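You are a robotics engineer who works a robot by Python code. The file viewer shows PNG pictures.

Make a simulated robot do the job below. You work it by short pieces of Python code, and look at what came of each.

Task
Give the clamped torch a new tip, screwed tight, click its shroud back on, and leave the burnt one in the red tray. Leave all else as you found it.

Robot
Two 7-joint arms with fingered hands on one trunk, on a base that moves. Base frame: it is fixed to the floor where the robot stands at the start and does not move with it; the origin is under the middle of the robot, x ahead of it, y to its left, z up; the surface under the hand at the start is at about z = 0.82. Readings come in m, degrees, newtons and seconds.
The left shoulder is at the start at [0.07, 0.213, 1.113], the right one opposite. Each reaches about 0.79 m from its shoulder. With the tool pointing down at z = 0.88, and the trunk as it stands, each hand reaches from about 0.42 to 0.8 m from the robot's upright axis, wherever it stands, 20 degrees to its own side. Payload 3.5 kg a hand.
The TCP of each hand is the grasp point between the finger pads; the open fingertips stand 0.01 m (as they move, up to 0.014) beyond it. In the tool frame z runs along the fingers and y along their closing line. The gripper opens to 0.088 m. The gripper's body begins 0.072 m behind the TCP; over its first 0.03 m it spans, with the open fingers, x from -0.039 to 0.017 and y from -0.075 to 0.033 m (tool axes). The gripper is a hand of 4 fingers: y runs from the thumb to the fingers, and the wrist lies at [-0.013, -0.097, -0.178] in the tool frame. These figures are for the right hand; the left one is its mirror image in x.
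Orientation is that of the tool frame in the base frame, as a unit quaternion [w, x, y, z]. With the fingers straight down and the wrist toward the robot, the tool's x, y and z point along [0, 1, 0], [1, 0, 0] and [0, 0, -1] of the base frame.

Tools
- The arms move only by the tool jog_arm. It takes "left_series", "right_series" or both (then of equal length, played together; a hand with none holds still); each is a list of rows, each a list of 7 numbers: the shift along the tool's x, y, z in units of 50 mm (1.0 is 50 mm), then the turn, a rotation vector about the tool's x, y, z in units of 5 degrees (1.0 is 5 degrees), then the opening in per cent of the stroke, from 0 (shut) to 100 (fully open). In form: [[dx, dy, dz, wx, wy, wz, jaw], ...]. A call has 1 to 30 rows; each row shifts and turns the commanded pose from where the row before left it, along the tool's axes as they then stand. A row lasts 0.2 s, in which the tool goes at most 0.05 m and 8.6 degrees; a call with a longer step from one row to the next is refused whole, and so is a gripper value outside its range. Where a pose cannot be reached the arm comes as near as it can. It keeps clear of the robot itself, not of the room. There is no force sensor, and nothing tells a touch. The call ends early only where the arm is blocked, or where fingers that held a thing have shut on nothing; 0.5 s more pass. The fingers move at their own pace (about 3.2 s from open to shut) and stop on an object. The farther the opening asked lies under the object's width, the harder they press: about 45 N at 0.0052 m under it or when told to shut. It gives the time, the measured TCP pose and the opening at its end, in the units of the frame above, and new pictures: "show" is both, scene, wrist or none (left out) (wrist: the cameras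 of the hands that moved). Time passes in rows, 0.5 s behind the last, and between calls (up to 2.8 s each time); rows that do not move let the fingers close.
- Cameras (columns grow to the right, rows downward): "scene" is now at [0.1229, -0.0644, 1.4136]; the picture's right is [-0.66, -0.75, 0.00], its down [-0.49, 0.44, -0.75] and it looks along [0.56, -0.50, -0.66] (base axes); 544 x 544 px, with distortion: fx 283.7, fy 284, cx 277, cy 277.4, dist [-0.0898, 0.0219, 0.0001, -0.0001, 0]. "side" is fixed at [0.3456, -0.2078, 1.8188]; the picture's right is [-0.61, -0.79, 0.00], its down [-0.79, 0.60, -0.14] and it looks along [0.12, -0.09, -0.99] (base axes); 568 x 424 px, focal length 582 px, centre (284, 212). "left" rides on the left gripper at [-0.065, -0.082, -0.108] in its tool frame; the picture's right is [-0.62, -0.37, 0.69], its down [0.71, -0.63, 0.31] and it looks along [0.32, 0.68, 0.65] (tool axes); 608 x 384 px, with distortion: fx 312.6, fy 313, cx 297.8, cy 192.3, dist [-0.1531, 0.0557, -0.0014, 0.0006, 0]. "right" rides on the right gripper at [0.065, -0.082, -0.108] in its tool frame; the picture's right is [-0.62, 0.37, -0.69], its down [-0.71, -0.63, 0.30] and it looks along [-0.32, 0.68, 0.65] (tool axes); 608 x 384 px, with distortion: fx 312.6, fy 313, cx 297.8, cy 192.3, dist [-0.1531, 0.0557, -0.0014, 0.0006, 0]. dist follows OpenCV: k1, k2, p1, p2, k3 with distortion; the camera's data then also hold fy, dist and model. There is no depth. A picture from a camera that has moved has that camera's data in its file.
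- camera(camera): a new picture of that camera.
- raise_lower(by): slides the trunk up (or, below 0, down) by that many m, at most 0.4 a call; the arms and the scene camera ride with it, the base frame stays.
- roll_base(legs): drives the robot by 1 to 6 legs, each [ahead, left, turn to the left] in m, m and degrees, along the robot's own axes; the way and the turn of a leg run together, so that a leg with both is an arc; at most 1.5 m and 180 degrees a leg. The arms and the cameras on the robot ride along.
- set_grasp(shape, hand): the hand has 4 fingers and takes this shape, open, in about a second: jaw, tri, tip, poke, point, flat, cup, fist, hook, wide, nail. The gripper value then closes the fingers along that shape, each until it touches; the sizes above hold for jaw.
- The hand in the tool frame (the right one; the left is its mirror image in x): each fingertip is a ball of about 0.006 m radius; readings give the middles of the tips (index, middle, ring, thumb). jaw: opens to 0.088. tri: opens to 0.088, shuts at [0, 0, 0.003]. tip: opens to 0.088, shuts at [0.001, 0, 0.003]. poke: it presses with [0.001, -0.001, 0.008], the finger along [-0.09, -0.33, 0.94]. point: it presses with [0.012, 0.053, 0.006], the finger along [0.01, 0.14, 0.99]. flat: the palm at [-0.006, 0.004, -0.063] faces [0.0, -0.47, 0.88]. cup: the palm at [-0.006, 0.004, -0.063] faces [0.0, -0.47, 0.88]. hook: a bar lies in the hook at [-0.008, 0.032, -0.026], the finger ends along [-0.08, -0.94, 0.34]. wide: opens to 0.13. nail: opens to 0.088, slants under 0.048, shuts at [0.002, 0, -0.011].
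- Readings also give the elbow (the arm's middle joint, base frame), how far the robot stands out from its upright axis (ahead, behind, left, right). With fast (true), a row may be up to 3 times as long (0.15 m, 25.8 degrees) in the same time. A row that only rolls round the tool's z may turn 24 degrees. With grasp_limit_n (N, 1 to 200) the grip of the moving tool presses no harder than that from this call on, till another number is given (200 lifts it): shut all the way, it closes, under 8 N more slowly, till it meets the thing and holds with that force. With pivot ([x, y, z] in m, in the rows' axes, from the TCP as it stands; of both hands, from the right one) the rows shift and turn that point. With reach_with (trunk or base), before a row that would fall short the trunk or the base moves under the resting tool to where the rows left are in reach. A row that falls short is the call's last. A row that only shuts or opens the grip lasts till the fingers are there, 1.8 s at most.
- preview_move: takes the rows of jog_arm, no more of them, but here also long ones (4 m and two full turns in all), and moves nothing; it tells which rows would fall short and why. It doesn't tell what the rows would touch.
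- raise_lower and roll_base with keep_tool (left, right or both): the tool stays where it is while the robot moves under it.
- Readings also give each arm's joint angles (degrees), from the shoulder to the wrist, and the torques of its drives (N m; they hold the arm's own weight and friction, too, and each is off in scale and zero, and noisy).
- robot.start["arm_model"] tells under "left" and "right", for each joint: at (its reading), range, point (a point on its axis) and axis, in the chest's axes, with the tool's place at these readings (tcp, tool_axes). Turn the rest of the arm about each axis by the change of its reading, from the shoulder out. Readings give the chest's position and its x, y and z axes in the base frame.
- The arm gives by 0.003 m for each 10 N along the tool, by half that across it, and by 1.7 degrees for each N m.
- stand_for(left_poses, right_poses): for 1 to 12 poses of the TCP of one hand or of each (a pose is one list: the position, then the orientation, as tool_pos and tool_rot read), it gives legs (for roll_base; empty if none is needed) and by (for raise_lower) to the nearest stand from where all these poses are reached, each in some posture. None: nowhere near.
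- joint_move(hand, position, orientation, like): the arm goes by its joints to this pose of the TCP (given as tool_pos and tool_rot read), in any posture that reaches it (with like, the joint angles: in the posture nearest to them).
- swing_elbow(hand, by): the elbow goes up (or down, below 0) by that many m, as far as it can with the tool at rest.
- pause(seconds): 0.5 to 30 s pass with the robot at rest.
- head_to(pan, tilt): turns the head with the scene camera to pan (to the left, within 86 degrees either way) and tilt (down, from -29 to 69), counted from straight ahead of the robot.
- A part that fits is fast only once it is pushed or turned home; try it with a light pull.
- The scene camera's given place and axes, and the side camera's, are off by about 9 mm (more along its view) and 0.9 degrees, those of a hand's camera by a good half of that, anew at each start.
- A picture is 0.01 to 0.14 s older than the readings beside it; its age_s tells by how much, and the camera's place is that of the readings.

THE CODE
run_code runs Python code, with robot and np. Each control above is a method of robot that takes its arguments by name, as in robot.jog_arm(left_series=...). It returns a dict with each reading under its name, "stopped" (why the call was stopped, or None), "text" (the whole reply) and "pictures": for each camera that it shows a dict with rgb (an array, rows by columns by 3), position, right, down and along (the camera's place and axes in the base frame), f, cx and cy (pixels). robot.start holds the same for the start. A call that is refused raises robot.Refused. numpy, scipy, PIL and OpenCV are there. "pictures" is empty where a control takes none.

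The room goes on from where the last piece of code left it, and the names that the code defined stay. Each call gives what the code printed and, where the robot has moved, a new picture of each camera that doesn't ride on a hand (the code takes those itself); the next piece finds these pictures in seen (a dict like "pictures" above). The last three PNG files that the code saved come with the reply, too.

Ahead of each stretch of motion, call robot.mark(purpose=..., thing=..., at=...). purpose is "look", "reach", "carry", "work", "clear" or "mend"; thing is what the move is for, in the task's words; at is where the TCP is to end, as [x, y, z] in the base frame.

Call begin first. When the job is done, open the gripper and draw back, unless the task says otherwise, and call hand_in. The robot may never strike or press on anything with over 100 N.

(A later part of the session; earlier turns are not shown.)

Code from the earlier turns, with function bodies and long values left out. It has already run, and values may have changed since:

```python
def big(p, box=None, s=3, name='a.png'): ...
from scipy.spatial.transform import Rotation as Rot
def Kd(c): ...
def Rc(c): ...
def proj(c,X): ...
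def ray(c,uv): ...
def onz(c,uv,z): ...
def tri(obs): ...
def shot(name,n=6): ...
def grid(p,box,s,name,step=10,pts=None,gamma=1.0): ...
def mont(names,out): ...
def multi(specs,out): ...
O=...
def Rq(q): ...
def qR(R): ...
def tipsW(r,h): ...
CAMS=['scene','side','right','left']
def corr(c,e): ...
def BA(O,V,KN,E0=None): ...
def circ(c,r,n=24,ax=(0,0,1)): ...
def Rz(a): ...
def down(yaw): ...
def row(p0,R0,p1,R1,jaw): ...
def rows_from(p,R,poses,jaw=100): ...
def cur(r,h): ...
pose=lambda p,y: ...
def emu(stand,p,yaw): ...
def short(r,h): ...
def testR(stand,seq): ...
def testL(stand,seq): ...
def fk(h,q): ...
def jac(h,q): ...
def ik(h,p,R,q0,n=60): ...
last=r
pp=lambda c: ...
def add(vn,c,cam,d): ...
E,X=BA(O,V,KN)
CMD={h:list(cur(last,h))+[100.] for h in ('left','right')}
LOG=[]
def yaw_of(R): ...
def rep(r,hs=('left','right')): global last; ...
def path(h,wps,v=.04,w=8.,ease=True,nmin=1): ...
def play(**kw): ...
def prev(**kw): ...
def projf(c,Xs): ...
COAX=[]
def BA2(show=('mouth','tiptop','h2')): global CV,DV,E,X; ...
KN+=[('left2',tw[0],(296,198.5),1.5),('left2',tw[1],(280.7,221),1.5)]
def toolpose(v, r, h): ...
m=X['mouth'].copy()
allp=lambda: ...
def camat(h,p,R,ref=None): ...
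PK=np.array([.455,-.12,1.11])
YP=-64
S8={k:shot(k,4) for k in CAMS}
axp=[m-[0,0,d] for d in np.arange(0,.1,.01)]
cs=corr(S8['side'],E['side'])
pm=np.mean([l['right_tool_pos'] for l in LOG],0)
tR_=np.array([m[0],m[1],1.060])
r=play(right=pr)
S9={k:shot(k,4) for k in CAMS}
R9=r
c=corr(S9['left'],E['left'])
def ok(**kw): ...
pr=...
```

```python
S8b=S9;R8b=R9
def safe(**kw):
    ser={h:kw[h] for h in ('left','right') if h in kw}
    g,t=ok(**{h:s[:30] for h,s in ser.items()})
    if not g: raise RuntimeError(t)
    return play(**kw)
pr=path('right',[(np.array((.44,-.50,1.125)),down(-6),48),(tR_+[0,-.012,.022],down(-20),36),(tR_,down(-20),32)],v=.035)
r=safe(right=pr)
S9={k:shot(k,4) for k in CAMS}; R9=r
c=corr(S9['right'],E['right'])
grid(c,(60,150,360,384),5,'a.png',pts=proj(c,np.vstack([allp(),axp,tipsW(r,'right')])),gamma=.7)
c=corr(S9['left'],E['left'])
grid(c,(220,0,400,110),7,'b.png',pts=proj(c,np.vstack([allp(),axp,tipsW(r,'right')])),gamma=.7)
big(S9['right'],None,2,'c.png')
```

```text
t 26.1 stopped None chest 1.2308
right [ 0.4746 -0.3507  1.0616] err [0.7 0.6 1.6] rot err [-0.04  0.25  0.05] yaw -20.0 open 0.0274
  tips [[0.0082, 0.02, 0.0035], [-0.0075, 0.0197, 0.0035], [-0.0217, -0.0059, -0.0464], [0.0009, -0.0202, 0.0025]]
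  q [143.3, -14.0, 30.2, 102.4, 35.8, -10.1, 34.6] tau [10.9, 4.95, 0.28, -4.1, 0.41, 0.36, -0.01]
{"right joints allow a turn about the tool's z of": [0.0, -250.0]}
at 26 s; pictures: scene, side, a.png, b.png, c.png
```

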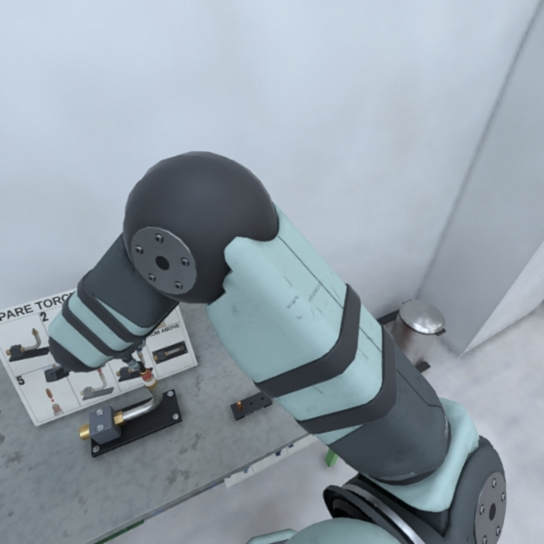

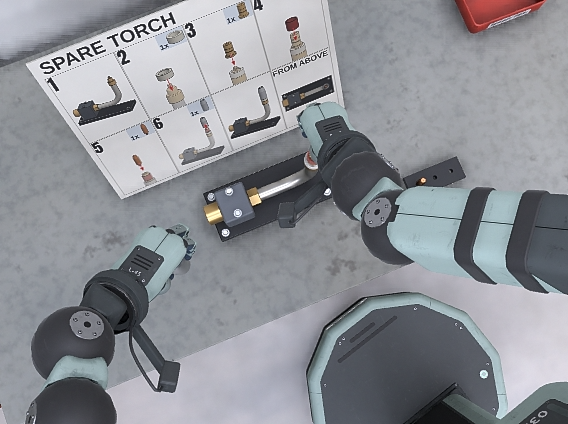

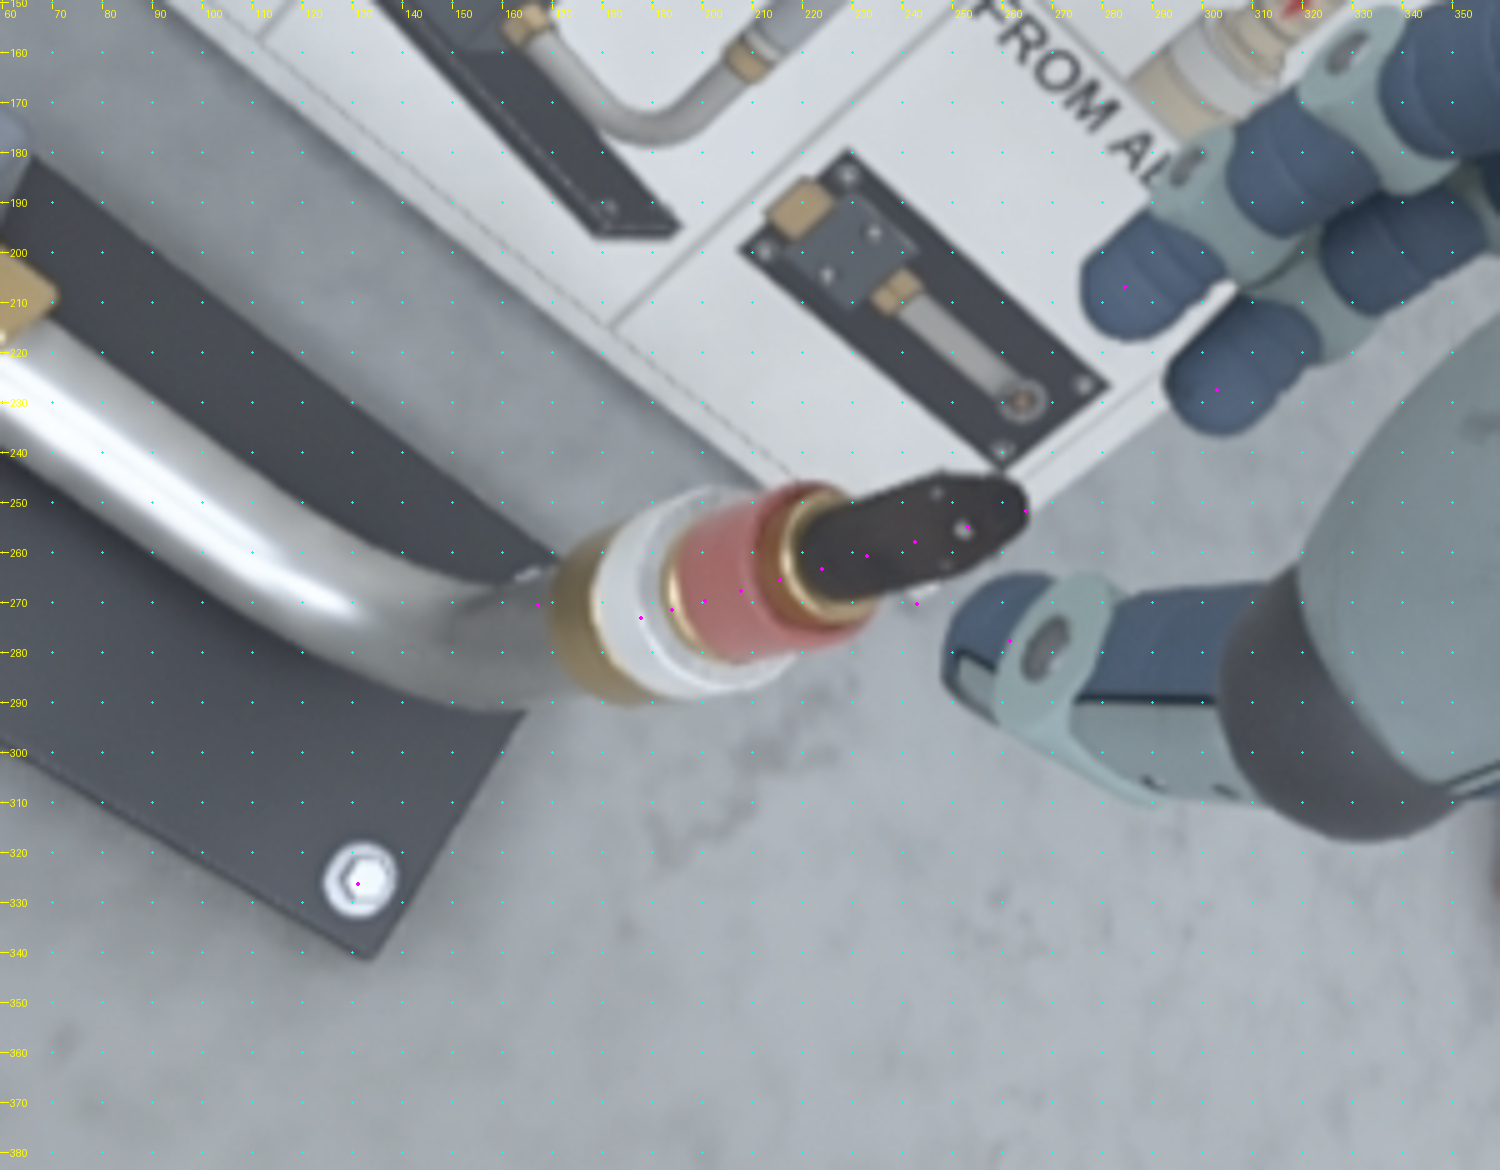

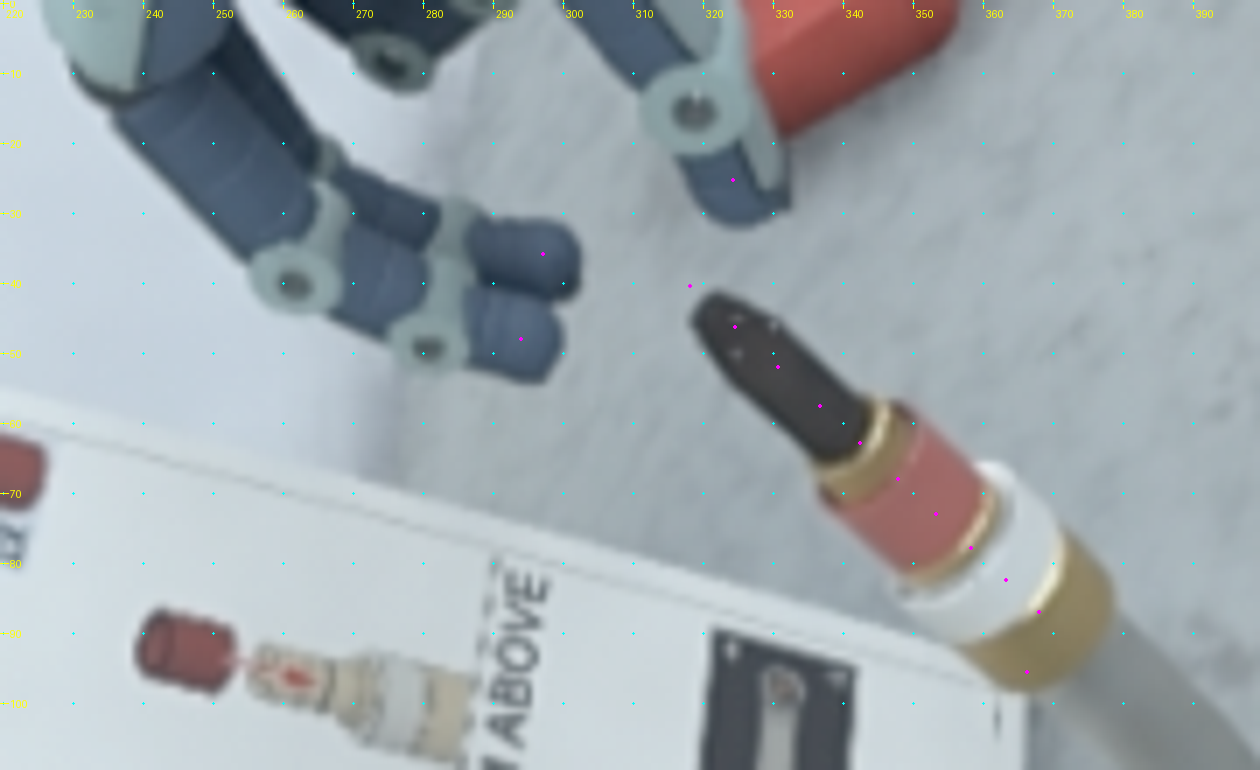

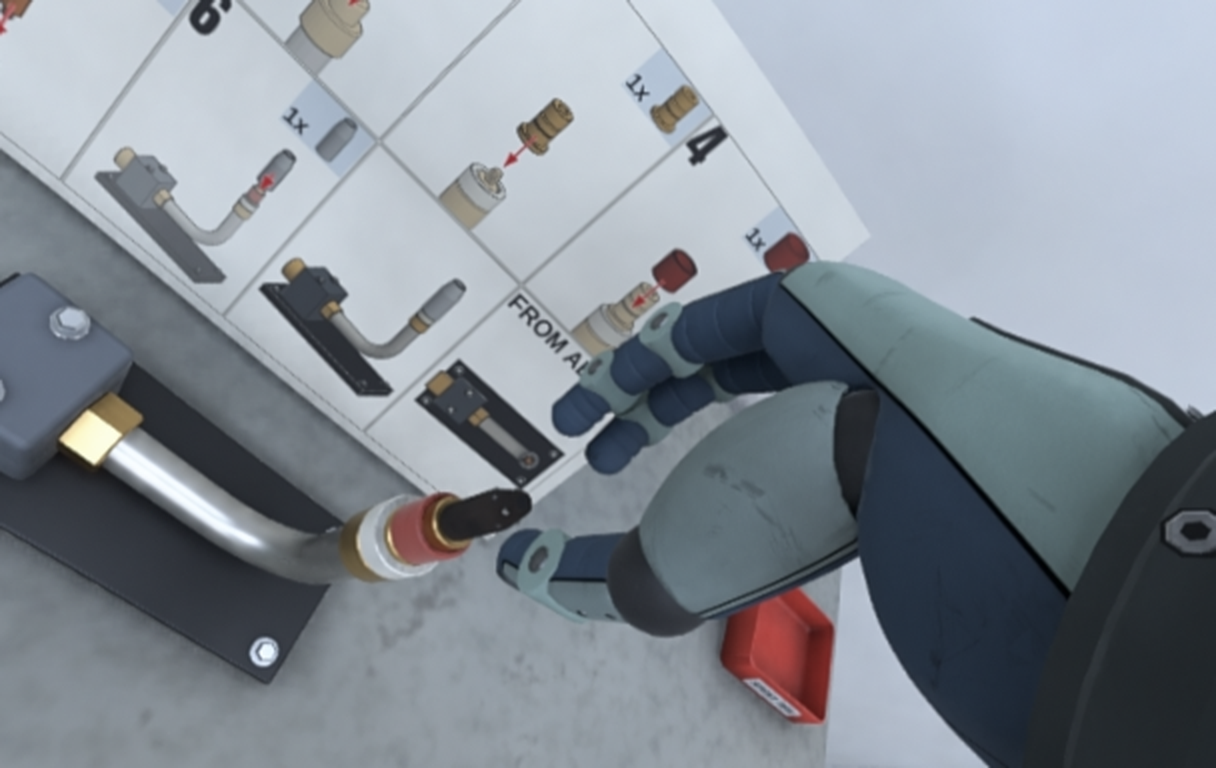

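```python
add('left8',S8b['left'],'left',{'B':(435.5,115.5),'A':(437.1,248.7),'E':(405.9,211.1),'F':(376.9,213.7),'cTR':(194.9,49.1),'tiptop':(454.1,7.9),'burnt':(321.7,44.9)})
add('right8',S8b['right'],'right',{'tiptop':(21.2,255.3),'h2':(37.7,278.3),'h3':(55.3,296.8),'D':(28.3,118.3),'cBR':(106.8,153.8),'cTR':(261.8,25.3)})
add('right9',S9['right'],'right',{'B':(131.7,325.3),'F':(34.3,160.8),'cTR':(435.2,118.3),'burnt':(259.3,251.5),'cBR':(243,269.5)})
O['burnt'].update({'side':(314.8,148.6),'left2':(347.2,256.7),'left1':(386,248.8)}); COAX.append(('mouth','burnt'))
tw=tipsW(R9,'right'); KN+=[('right9',tw[0],(286,206.3),1.5),('right9',tw[1],(303.7,225),1.5)]
BA2(('mouth','burnt','tiptop','h2','h3','cBL'))
p,R=toolpose('right9',R9,'right'); print(p,R.T@(X['burnt']-p),X['burnt']-p, CMD['right'][0],np.degrees(Rot.from_matrix(R@CMD['right'][1].T).as_rotvec()))
for k in O:
    e=[np.linalg.norm(proj(CV[v],X[k])[0]-uv) for v,uv in O[k].items()]
    if max(e)>.7: print(k,dict(zip(O[k],np.round(e,1))))
```

```text
rms 0.5162103338116136 1.8478359963980893
scene [ 3.5  1.7 -4.5] [-0.46  0.25  0.31] sd [1.4 1.4 1. ]
side [-3.8  4.2  2.2] [0.54 0.2  0.01] sd [1.8 1.8 1.5]
right [ 1.   2.3 -3.5] [-0.08 -0.39 -0.59] sd [0.4 0.5 0.8]
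left [-0.2  0.7  9.9] [-0.3   0.04 -0.39] sd [0.4 0.4 0.7]
 view right1 [-0.1  0.2  0.2] [-0.01  0.01 -0.02]
 view left2 [ 0.2 -0.5 -0.5] [-0.04  0.    0.  ]
 view left8 [-0.1  0.  -0.1] [ 0.04 -0.02  0.07]
 view right8 [ 0.4  0.6 -0.5] [-0.02  0.03 -0.02]
 view right9 [-0.  -0.2  0.3] [ 0.01 -0.03  0.03]
mouth [ 0.4746 -0.3514  1.0454] [0.5 0.4 0.7]
tiptop [ 0.3526 -0.4949  0.8636] [0.7 0.7 1. ]
h2 [ 0.3447 -0.5237  0.8311] [0.8 0.7 1.1]
h3 [ 0.3367 -0.5527  0.8311] [0.8 0.7 1.1]
cBL [ 0.644  -0.0727  0.8234] [1.  0.8 1.2]
burnt [ 0.4747 -0.3513  1.0412] [0.5 0.4 0.7]
[ 0.47454754 -0.35096029  1.06193251] [-0.00026272  0.00030727  0.02074458] [ 0.00010352 -0.0003801  -0.02074478] [ 0.47394016 -0.35125023  1.06      ] [-0.07812433  0.26439758  0.05768543]
at 26 s; pictures: none, as the robot has not moved
```

```python
CMD['right'][0],CMD['right'][1]=p,R
AX=X['burnt'][:2].copy(); OFF=np.array([0,.001,0])
def onax(y,z,j,off=None,ax=None): 
    off=OFF if off is None else np.array(off); ax=AX if ax is None else ax
    return (np.r_[ax,z]-down(y)@off,down(y),j)
def look(gam=.7,extra=None):
    s={k:shot(k,3) for k in ('left','right')}
    c=corr(s['right'],E['right']);c2=corr(s['left'],E['left'])
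    pts=np.vstack([[np.r_[AX,z] for z in (1.009,1.041)],tipsW(last,'right')])
    multi([(c,(190,190,350,310),6,dict(pts=proj(c,pts),gamma=gam)),(c2,(285,5,385,105),7,dict(pts=proj(c2,pts),gamma=gam))],'a.png')
    s['r']=last; s['cmd']=[np.copy(x) for x in CMD['right']]; SH.append(s); print('shot',len(SH)-1); return s
SH=[]
r=safe(right=path('right',[onax(-20,1.025,26)],v=.014)+[onax(-20,1.025,0)],grasp_limit_n=20)
s=look()
```

```text
t 29.0 stopped None chest 1.2338
right [ 0.4727 -0.3521  1.0236] err [-1.  -1.1 -1.4] rot err [ 0.16 -0.03  0.05] yaw -20.0 open 0.0018
  tips [[0.0092, 0.0074, 0.0045], [-0.009, 0.0011, 0.0002], [-0.0212, -0.0059, -0.0513], [0.0009, -0.0077, 0.0023]]
  q [136.7, -13.4, 31.4, 102.5, 39.1, -3.9, 35.4] tau [11.83, 4.13, 0.75, -4.84, 0.57, 1.04, 0.09]
{"right joints allow a turn about the tool's z of": [10.0, -260.0]}
shot 0
at 29 s; pictures: scene, side, a.png
```

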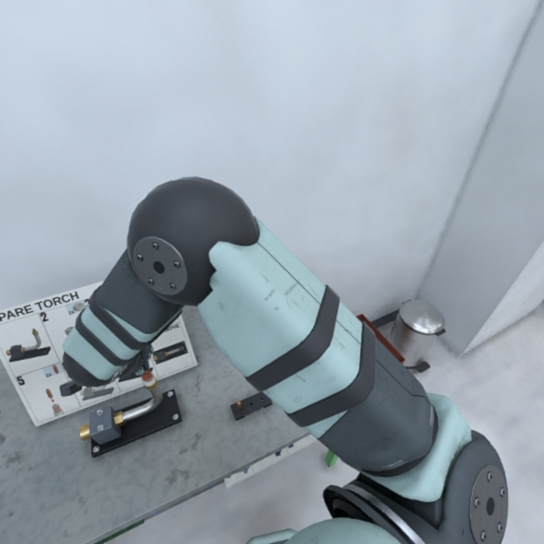

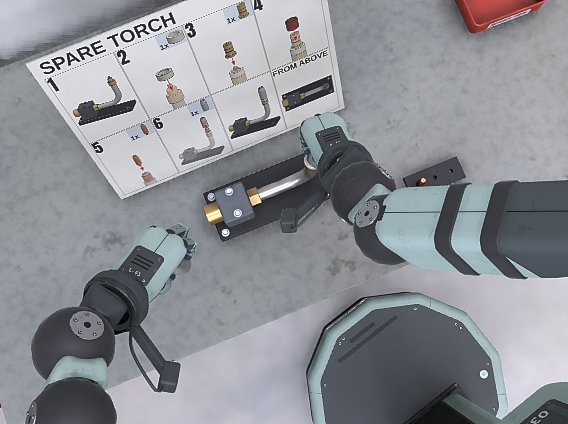

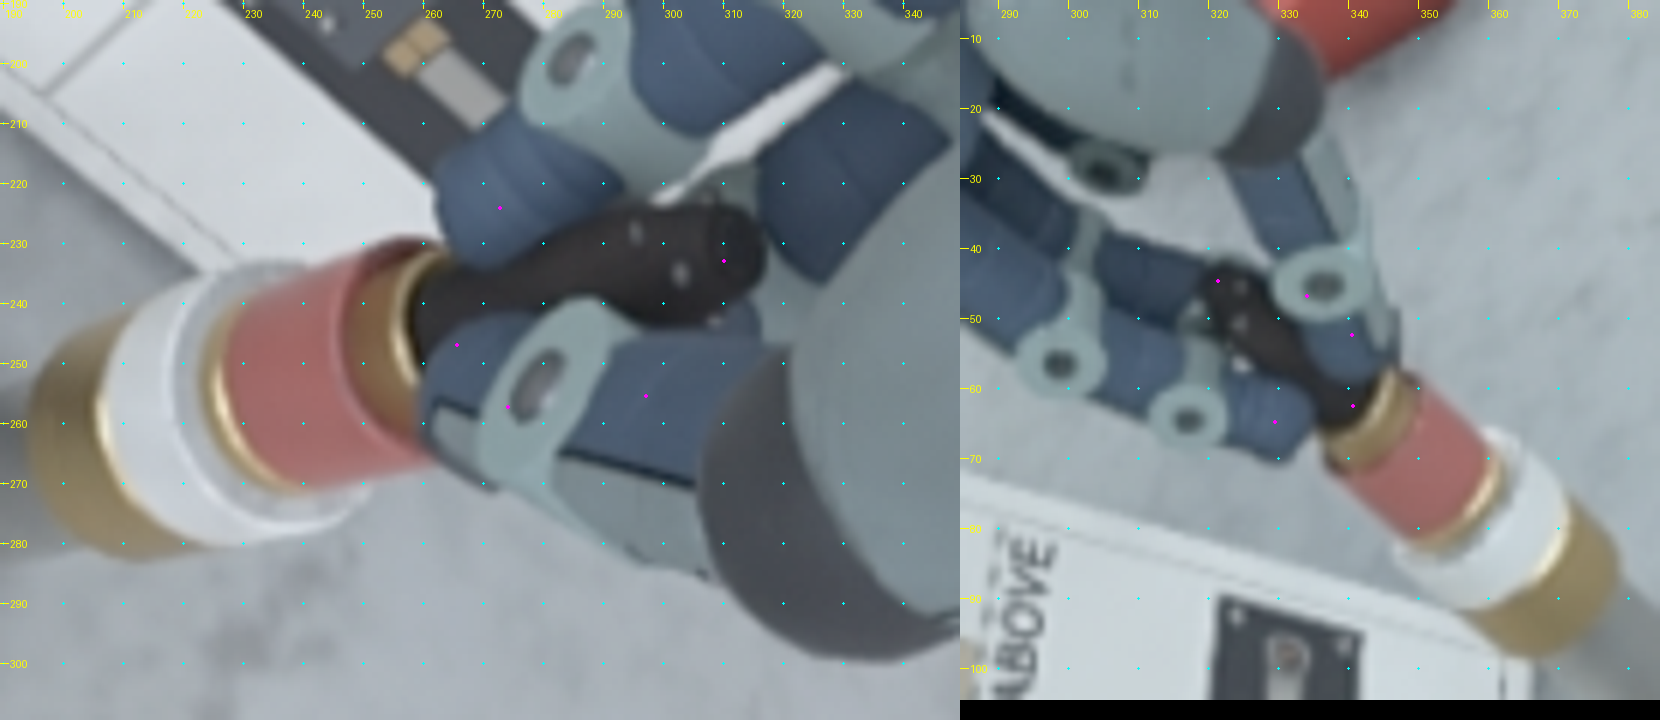

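```python
robot.mark(purpose="work",thing="burnt tip (unscrew it)",at=[float(AX[0]),float(AX[1]),1.025])
r=safe(right=[onax(y,1.025,0) for y in np.linspace(-20,30,7)[1:]])
s=look()
```

```text
t 30.7 stopped None chest 1.2324
right [ 0.47   -0.3551  1.0224] err [-3.8 -3.3 -2.6] rot err [-0.08  0.31 -0.41] yaw 29.6 open 0.0008
  tips [[0.0084, 0.005, 0.0032], [-0.0085, -0.0017, 0.0001], [-0.0212, -0.0029, -0.0546], [0.0045, -0.003, 0.0008]]
  q [136.7, 2.6, 20.9, 107.5, 3.7, 3.7, -21.9] tau [13.71, 2.26, 2.91, -7.24, -1.12, 1.99, -0.03]
{"right joints allow a turn about the tool's z of": [60.0, -210.0]}
shot 1
at 31 s; pictures: scene, side, a.png
```

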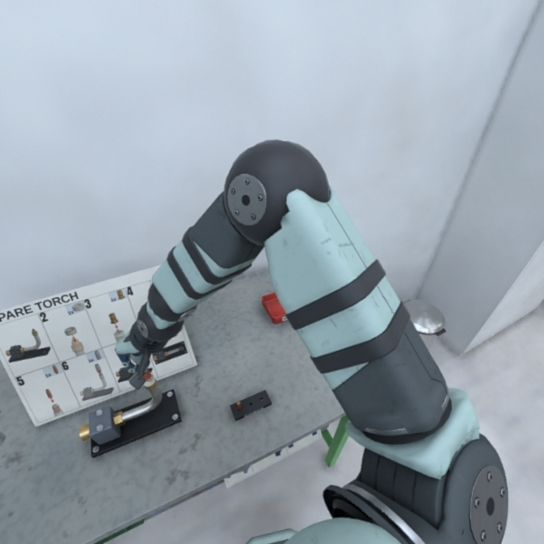

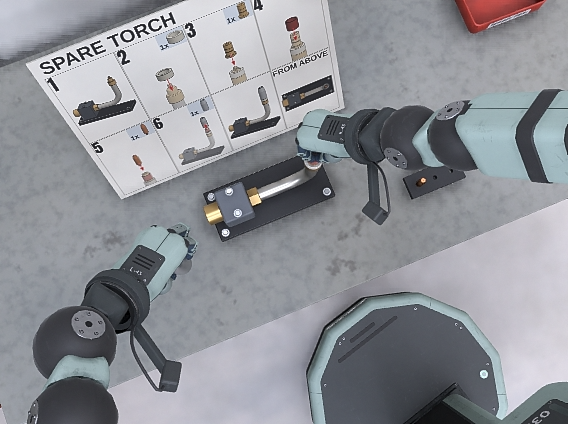

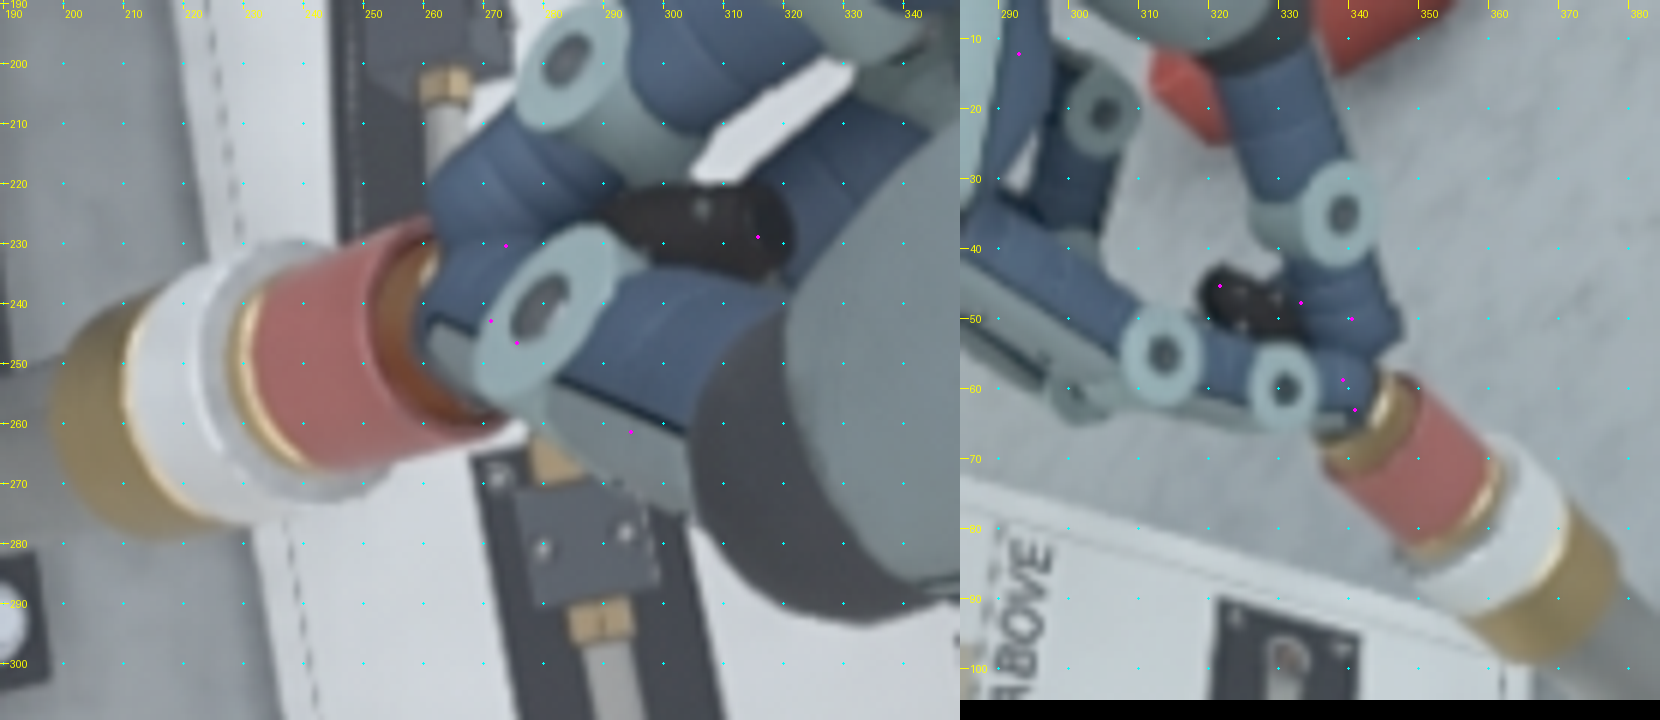

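```python
robot.mark(purpose="mend",thing="burnt tip (grip it anew with a pinch)",at=[float(AX[0]),float(AX[1]),1.025])
r=safe(right=[onax(30,1.025,30)]+[onax(y,z,34) for y,z in [(25,1.031),(17,1.04),(9,1.048),(1,1.054),(-7,1.056),(-12,1.056)]])
r=robot.set_grasp(shape='tip',hand='right'); CMD['right'][2]=100; rep(r,('right',))
s=look(); big(s['right'],None,2,'b.png')
```

```text
t 33.2 stopped None chest 1.2323
right [ 0.4744 -0.3516  1.0555] err [ 0.7 -0.5 -0.5] rot err [ 0.07 -0.09 -0.25] yaw -12.3 open 0.0303
  tips [[0.008, 0.021, 0.003], [-0.0067, 0.0214, 0.0032], [-0.021, -0.0052, -0.0469], [-0.0001, -0.0213, 0.0016]]
  q [142.5, -10.6, 30.3, 105.2, 33.1, -4.1, 27.2] tau [11.08, 3.46, 0.86, -4.14, 0.32, 0.35, -0.05]
{"right joints allow a turn about the tool's z of": [10.0, -240.0]}
t 34.1 stopped None chest 1.2323
right [ 0.4743 -0.3513  1.0555] err [ 0.6 -0.2 -0.5] rot err [-0.18 -0.14 -0.09] yaw -12.1 open 0.0773
  tips [[-0.0003, 0.0491, 0.0023], [-0.0083, -0.004, -0.036], [-0.021, -0.0052, -0.0469], [-0.0005, -0.0487, 0.0011]]
  q [142.5, -10.6, 30.3, 105.2, 33.1, -4.0, 27.0] tau [10.63, 4.23, 0.75, -4.04, 0.35, 0.39, 0.0]
shot 2
at 35 s; pictures: scene, side, a.png, b.png
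```

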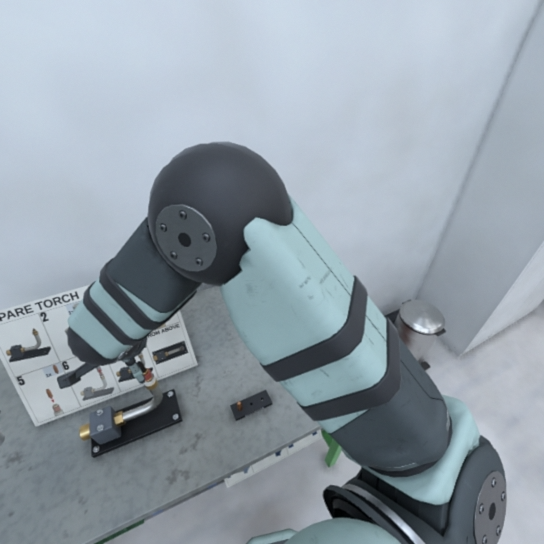

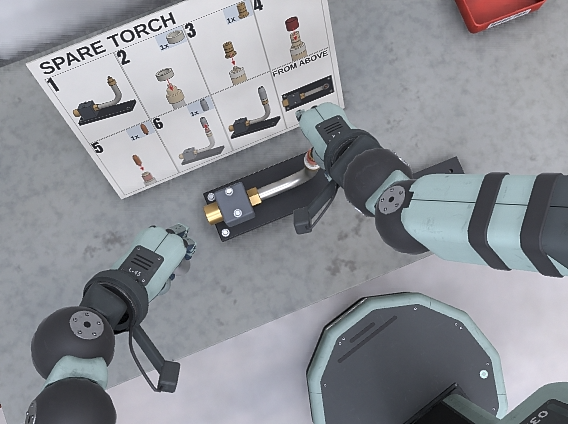

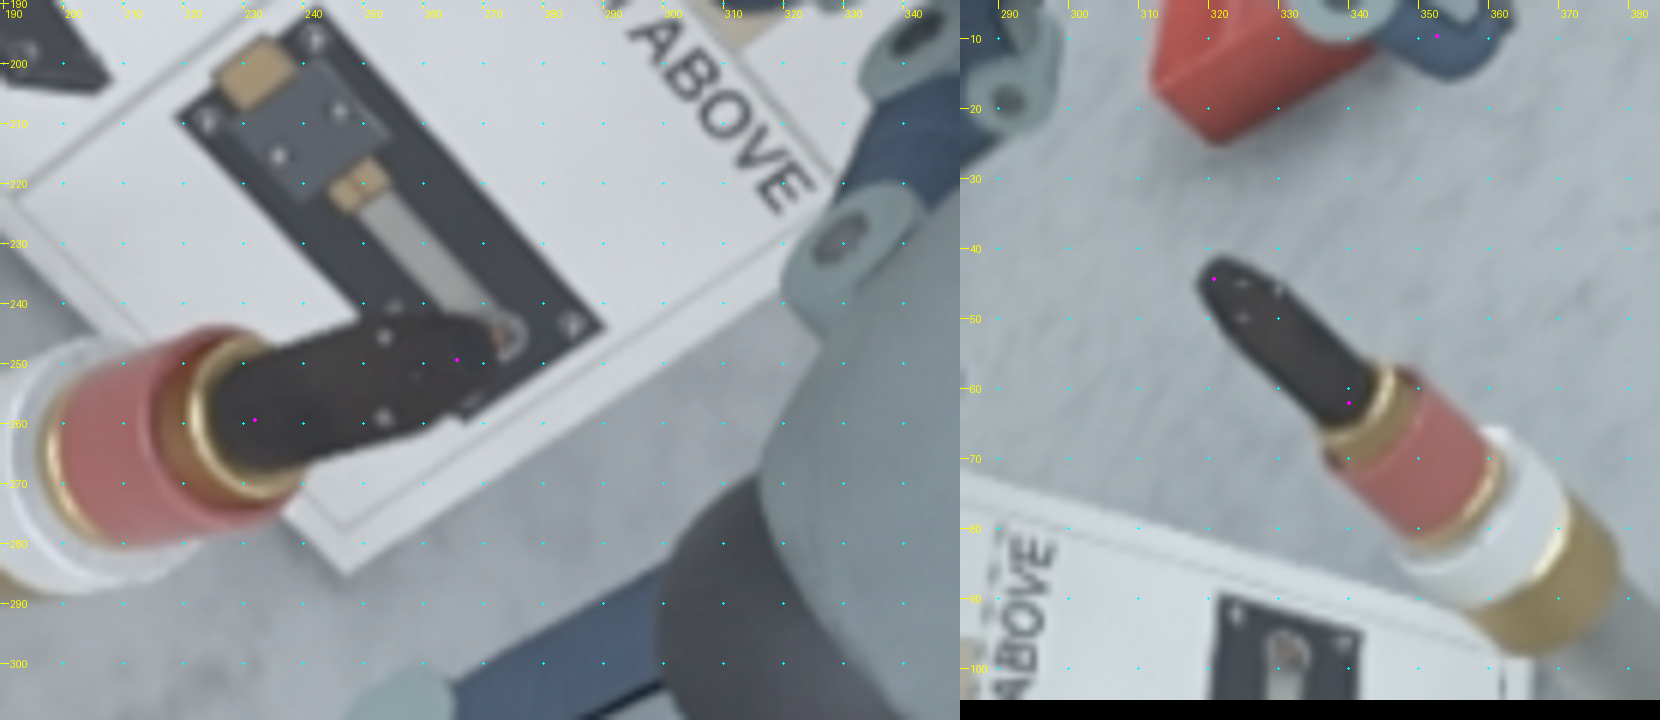

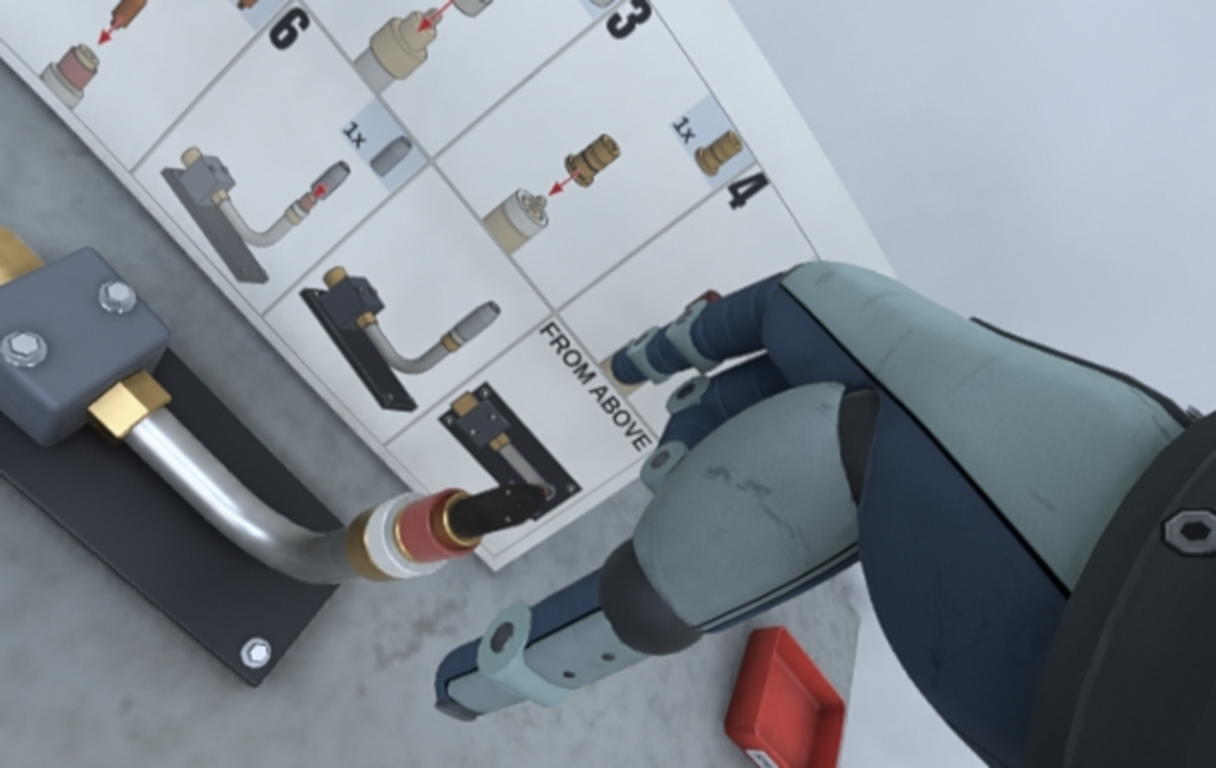

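```python
OFF=np.array([.0005,0,0])
r=safe(right=[onax(y,z,j) for y,z,j in [(-13,1.055,88),(-14,1.053,78),(-15,1.05,68),(-16,1.046,58),(-17,1.041,50),(-18,1.036,42),(-19,1.031,34),(-20,1.028,28),(-20,1.027,24),(-20,1.027,23)]])
s=look()
p,R=cur(r,'right'); print(R.T@(X['burnt']-p))
```

```text
t 40.4 stopped None chest 1.2309
right [ 0.4748 -0.3526  1.0268] err [ 0.3 -0.8 -0.2] rot err [-0.09 -0.07 -0.2 ] yaw -20.2 open 0.0205
  tips [[-0.0001, 0.0129, 0.0017], [-0.0071, -0.0022, -0.0398], [-0.021, -0.0052, -0.0469], [0.0006, -0.0134, 0.0003]]
  q [136.7, -12.9, 31.9, 102.2, 40.0, -4.1, 34.8] tau [11.44, 3.91, 1.02, -3.51, 0.45, 0.36, 0.01]
{"right joints allow a turn about the tool's z of": [10.0, -260.0]}
shot 3
[ 0.0011142  -0.00055119 -0.01438994]
at 40 s; pictures: scene, side, a.png
```

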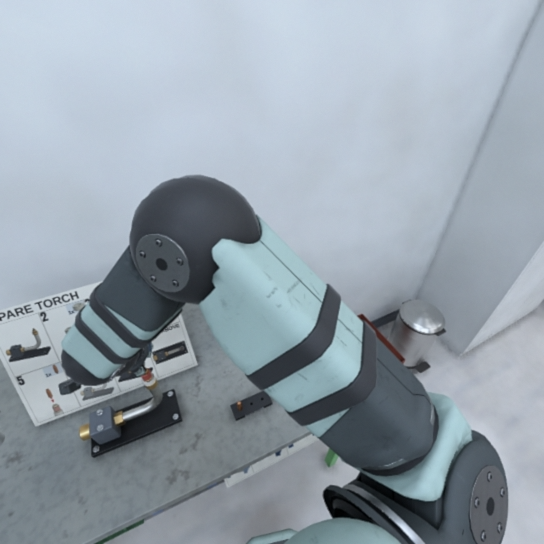

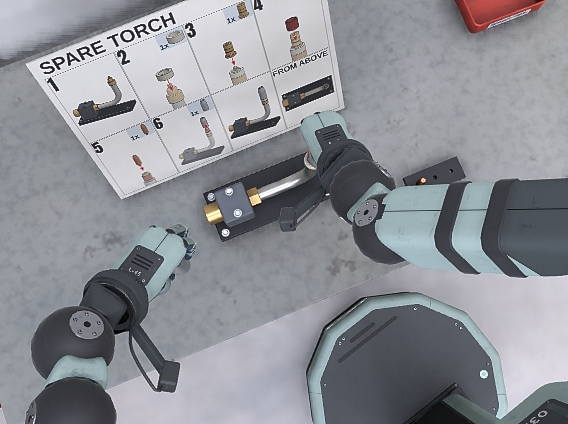

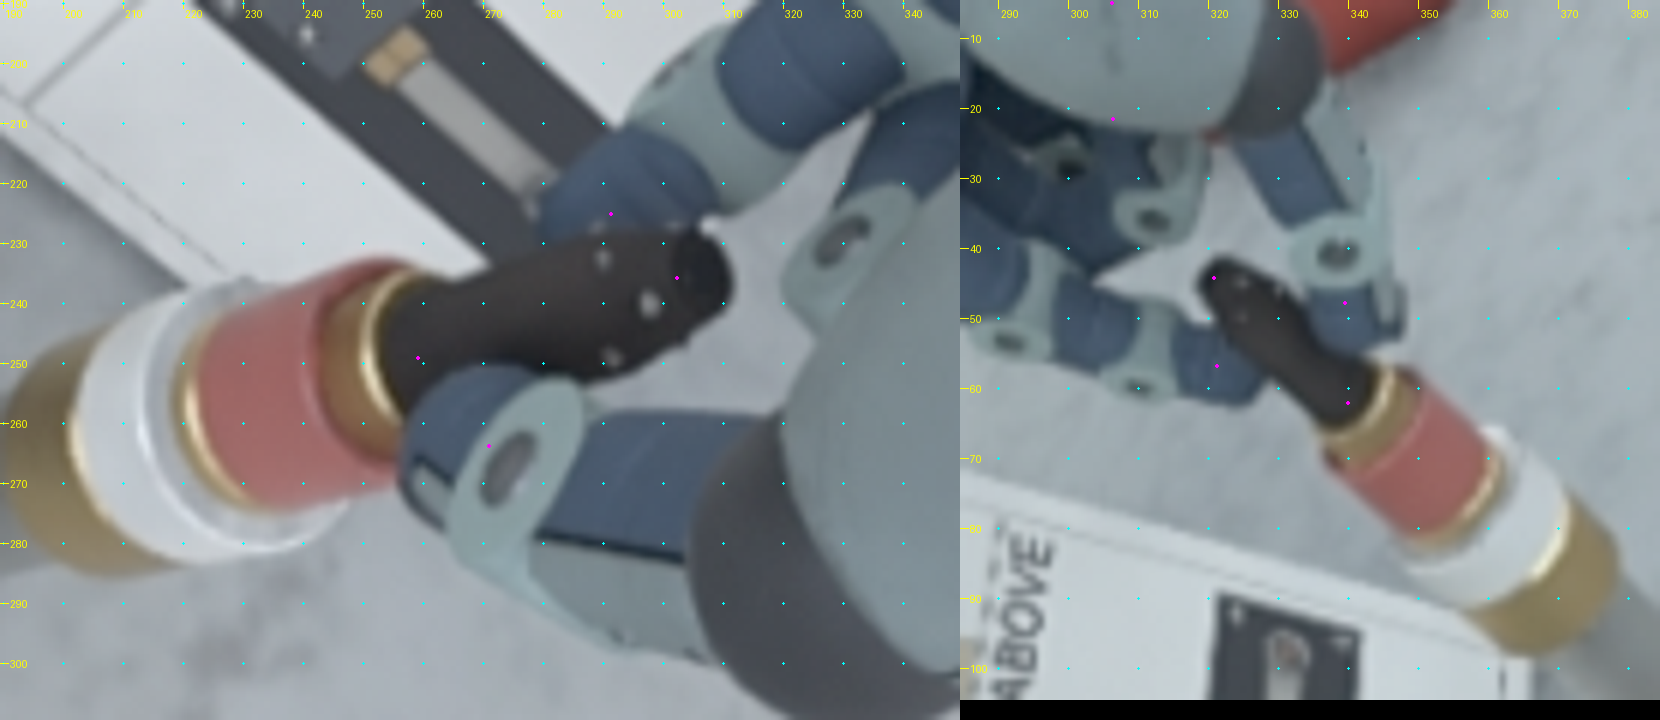

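```python
OFF=np.array([.0001,0,0])
r=safe(right=[onax(-20,1.0255,23),onax(-20,1.0255,0)],grasp_limit_n=18)
s=look()
p,R=cur(r,'right'); print(R.T@(X['burnt']-p))
```

```text
t 42.6 stopped None chest 1.2309
right [ 0.4746 -0.3523  1.0242] err [-0.  -0.9 -1.3] rot err [-0.19 -0.13 -0.2 ] yaw -20.2 open 0.0055
  tips [[0.001, 0.0092, 0.0041], [-0.0075, -0.0016, -0.0489], [-0.0204, -0.0054, -0.0541], [0.0006, -0.0107, 0.002]]
  q [136.5, -13.2, 31.9, 102.0, 40.1, -4.1, 34.9] tau [12.59, 3.59, 1.94, -4.41, 0.19, 0.72, 0.09]
{"right joints allow a turn about the tool's z of": [10.0, -260.0]}
shot 4
[ 0.00087931 -0.00022775 -0.01699063]
at 43 s; pictures: scene, side, a.png
```

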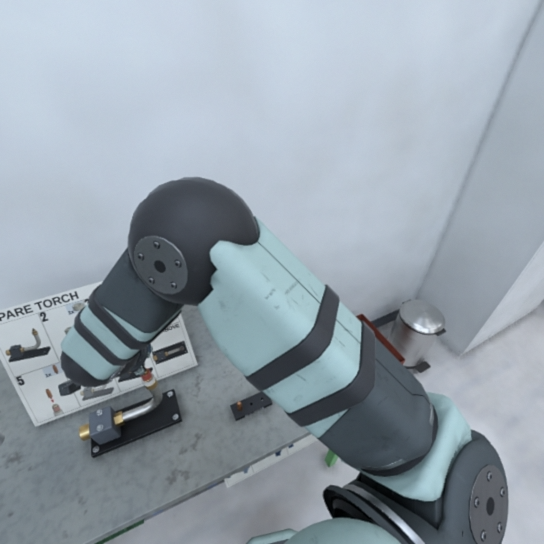

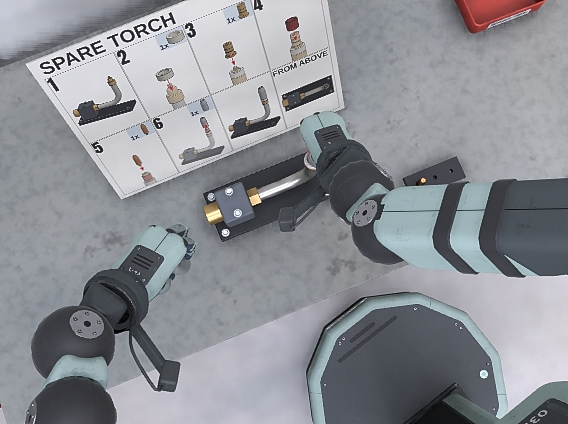

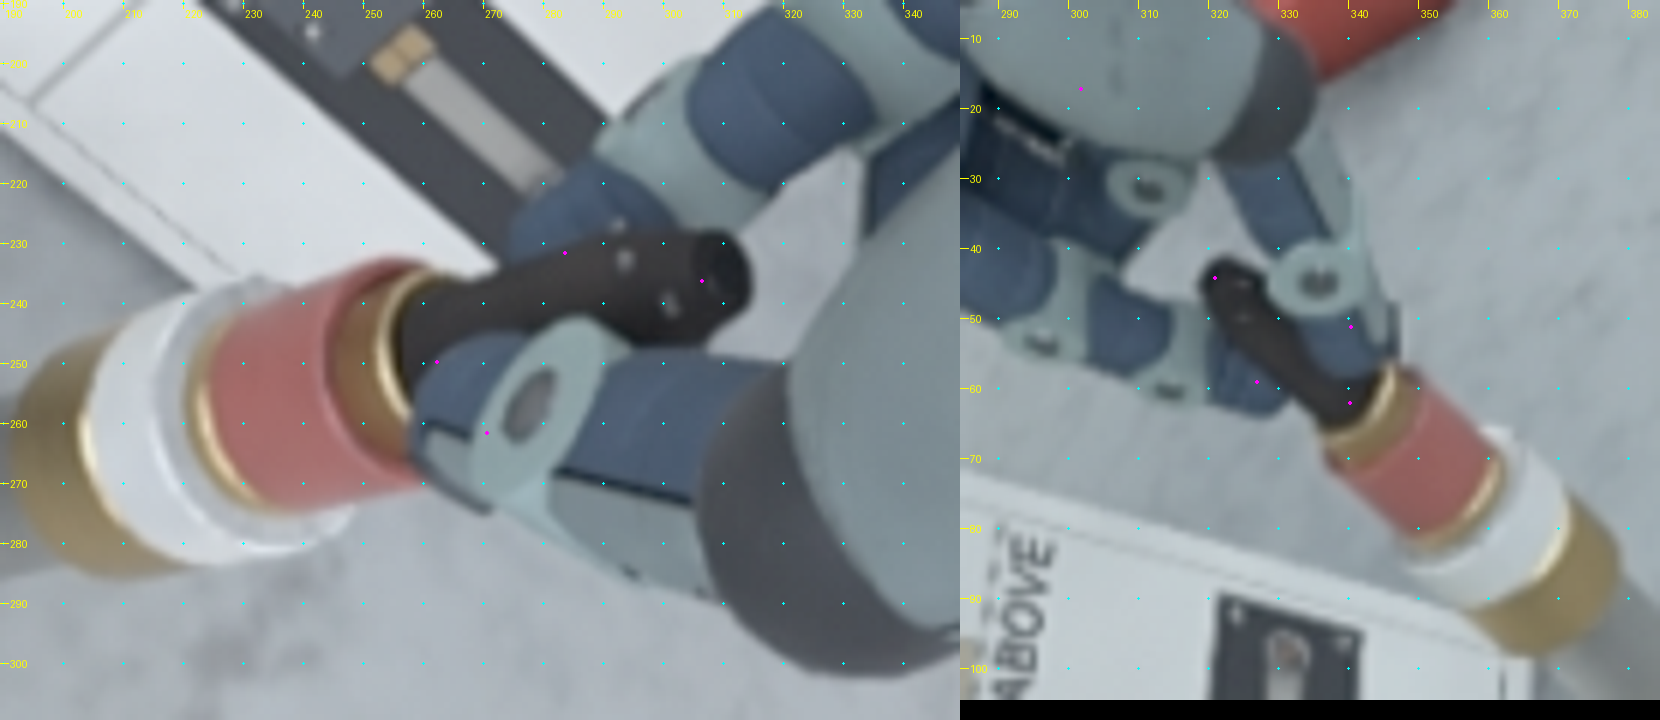

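```python
robot.mark(purpose="work",thing="burnt tip (unscrew it)",at=[float(AX[0]),float(AX[1]),1.0255])
# the tip's axis stands at tool x = +0.0008: keep that point fixed while turning
CMD['right'][0]=CMD['right'][0]-down(-20)@[.0007,0,0]; OFF=np.array([.0008,0,0])
r=safe(right=[onax(y,1.0255,0) for y in np.linspace(-20,20,6)[1:]])
s=look()
p,R=cur(r,'right'); print(R.T@(X['burnt']-p))
```

```text
t 44.1 stopped None chest 1.2309
right [ 0.4748 -0.3489  1.0255] err [-0.1  3.2  0. ] rot err [ 0.31 -0.36  0.04] yaw 20.0 open 0.005
  tips [[0.0007, 0.0074, 0.0041], [-0.0075, -0.0016, -0.0489], [-0.0212, -0.0033, -0.0547], [0.0021, -0.0109, 0.0019]]
  q [137.5, 0.3, 23.9, 108.2, 11.4, 6.4, -10.4] tau [12.51, 1.75, 1.06, -3.91, -0.07, 0.66, -0.09]
{"right joints allow a turn about the tool's z of": [50.0, -220.0]}
shot 5
[-0.00219525 -0.00085542 -0.01570133]
at 44 s; pictures: scene, side, a.png
```

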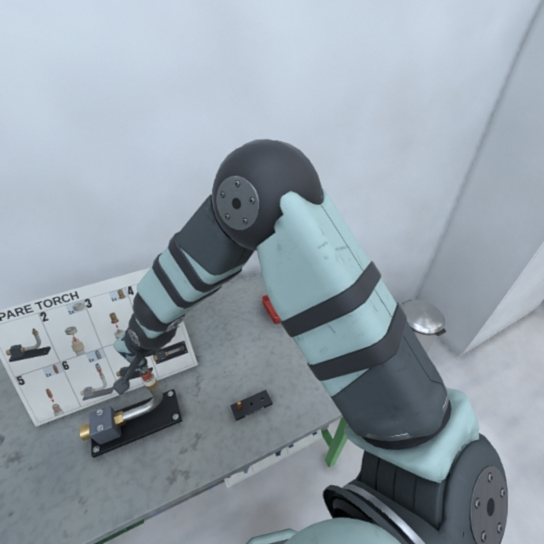

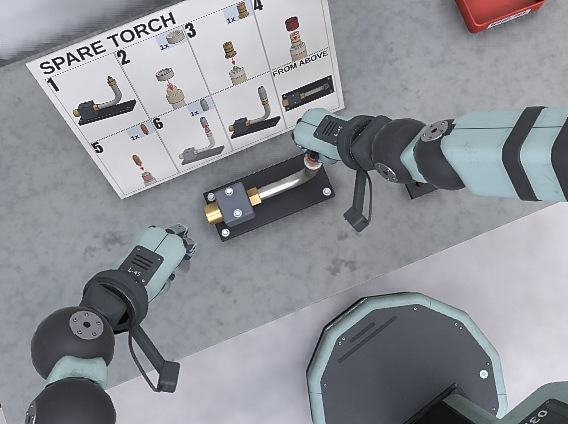

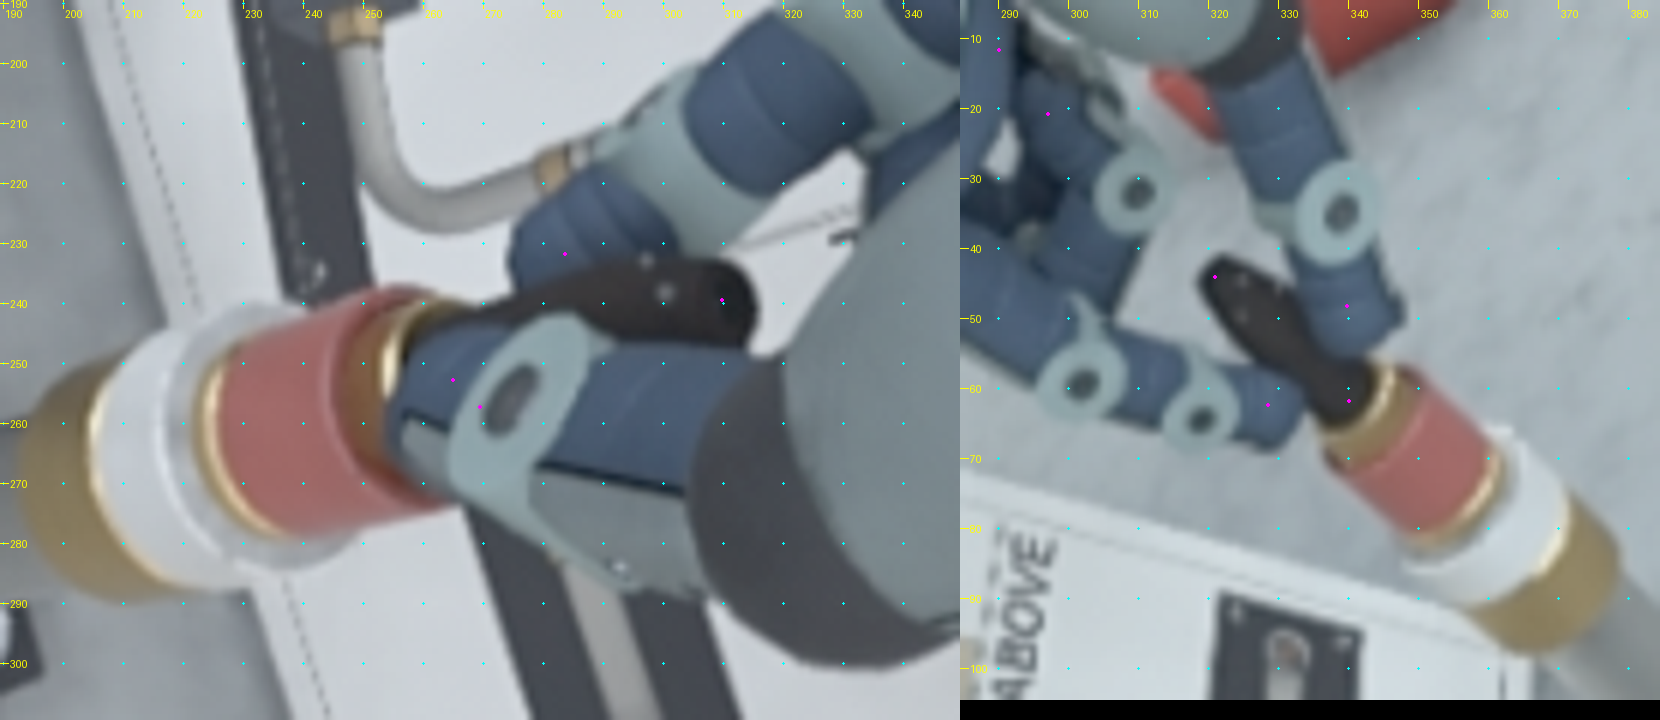

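```python
robot.mark(purpose="mend",thing="burnt tip (grip it more firmly)",at=[float(AX[0]),float(AX[1]),1.0255])
r=safe(right=[onax(20,1.0255,23)])
s=look()
p,R=cur(r,'right'); print(R.T@(X['burnt']-p))
def wrench(r,r0,h='right'):
    J,_,R=jac(h,r[h+'_joint angles']); d=np.array(r[h+'_joint torques'])-r0[h+'_joint torques']
    W=1/np.array([.5,.5,.3,.4,.08,.08,.04])
    A=np.vstack([J.T*W[:,None],np.diag([0,0,0,1/.1,1/.1,1/.5])]); w=np.linalg.lstsq(A,np.r_[d*W,np.zeros(6)],rcond=None)[0]
    return np.round(R.T@w[:3],1),np.round(R.T@w[3:],2)
print('on the world, tool axes',wrench(SH[5]['r'],r),wrench(SH[4]['r'],SH[3]['r']),wrench(SH[0]['r'],SH[3]['r']))
```

```text
t 45.6 stopped None chest 1.2309
right [ 0.4749 -0.3517  1.0261] err [-0.   0.4  0.6] rot err [ 0.22 -0.29  0.04] yaw 20.0 open 0.0205
  tips [[0.0, 0.0171, 0.0031], [-0.0069, -0.0027, -0.0418], [-0.0211, -0.0055, -0.0476], [-0.0001, -0.0168, 0.0026]]
  q [137.6, 0.4, 23.8, 108.3, 11.4, 6.3, -10.5] tau [11.32, 1.43, 1.77, -3.79, -0.22, 0.41, -0.01]
{"right joints allow a turn about the tool's z of": [50.0, -220.0]}
shot 6
[ 4.50333063e-04 -1.90964895e-05 -1.50873362e-02]
on the world, tool axes (array([-1.3, -0.1, -1.8]), array([-0.04,  0.03, -0.09])) (array([ 1.8, -0.6, -2.5]), array([-0.02, -0.01,  0.02])) (array([1.8, 3.6, 0.5]), array([-0.02, -0.01,  0.  ]))
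at 46 s; pictures: scene, side, a.png
```

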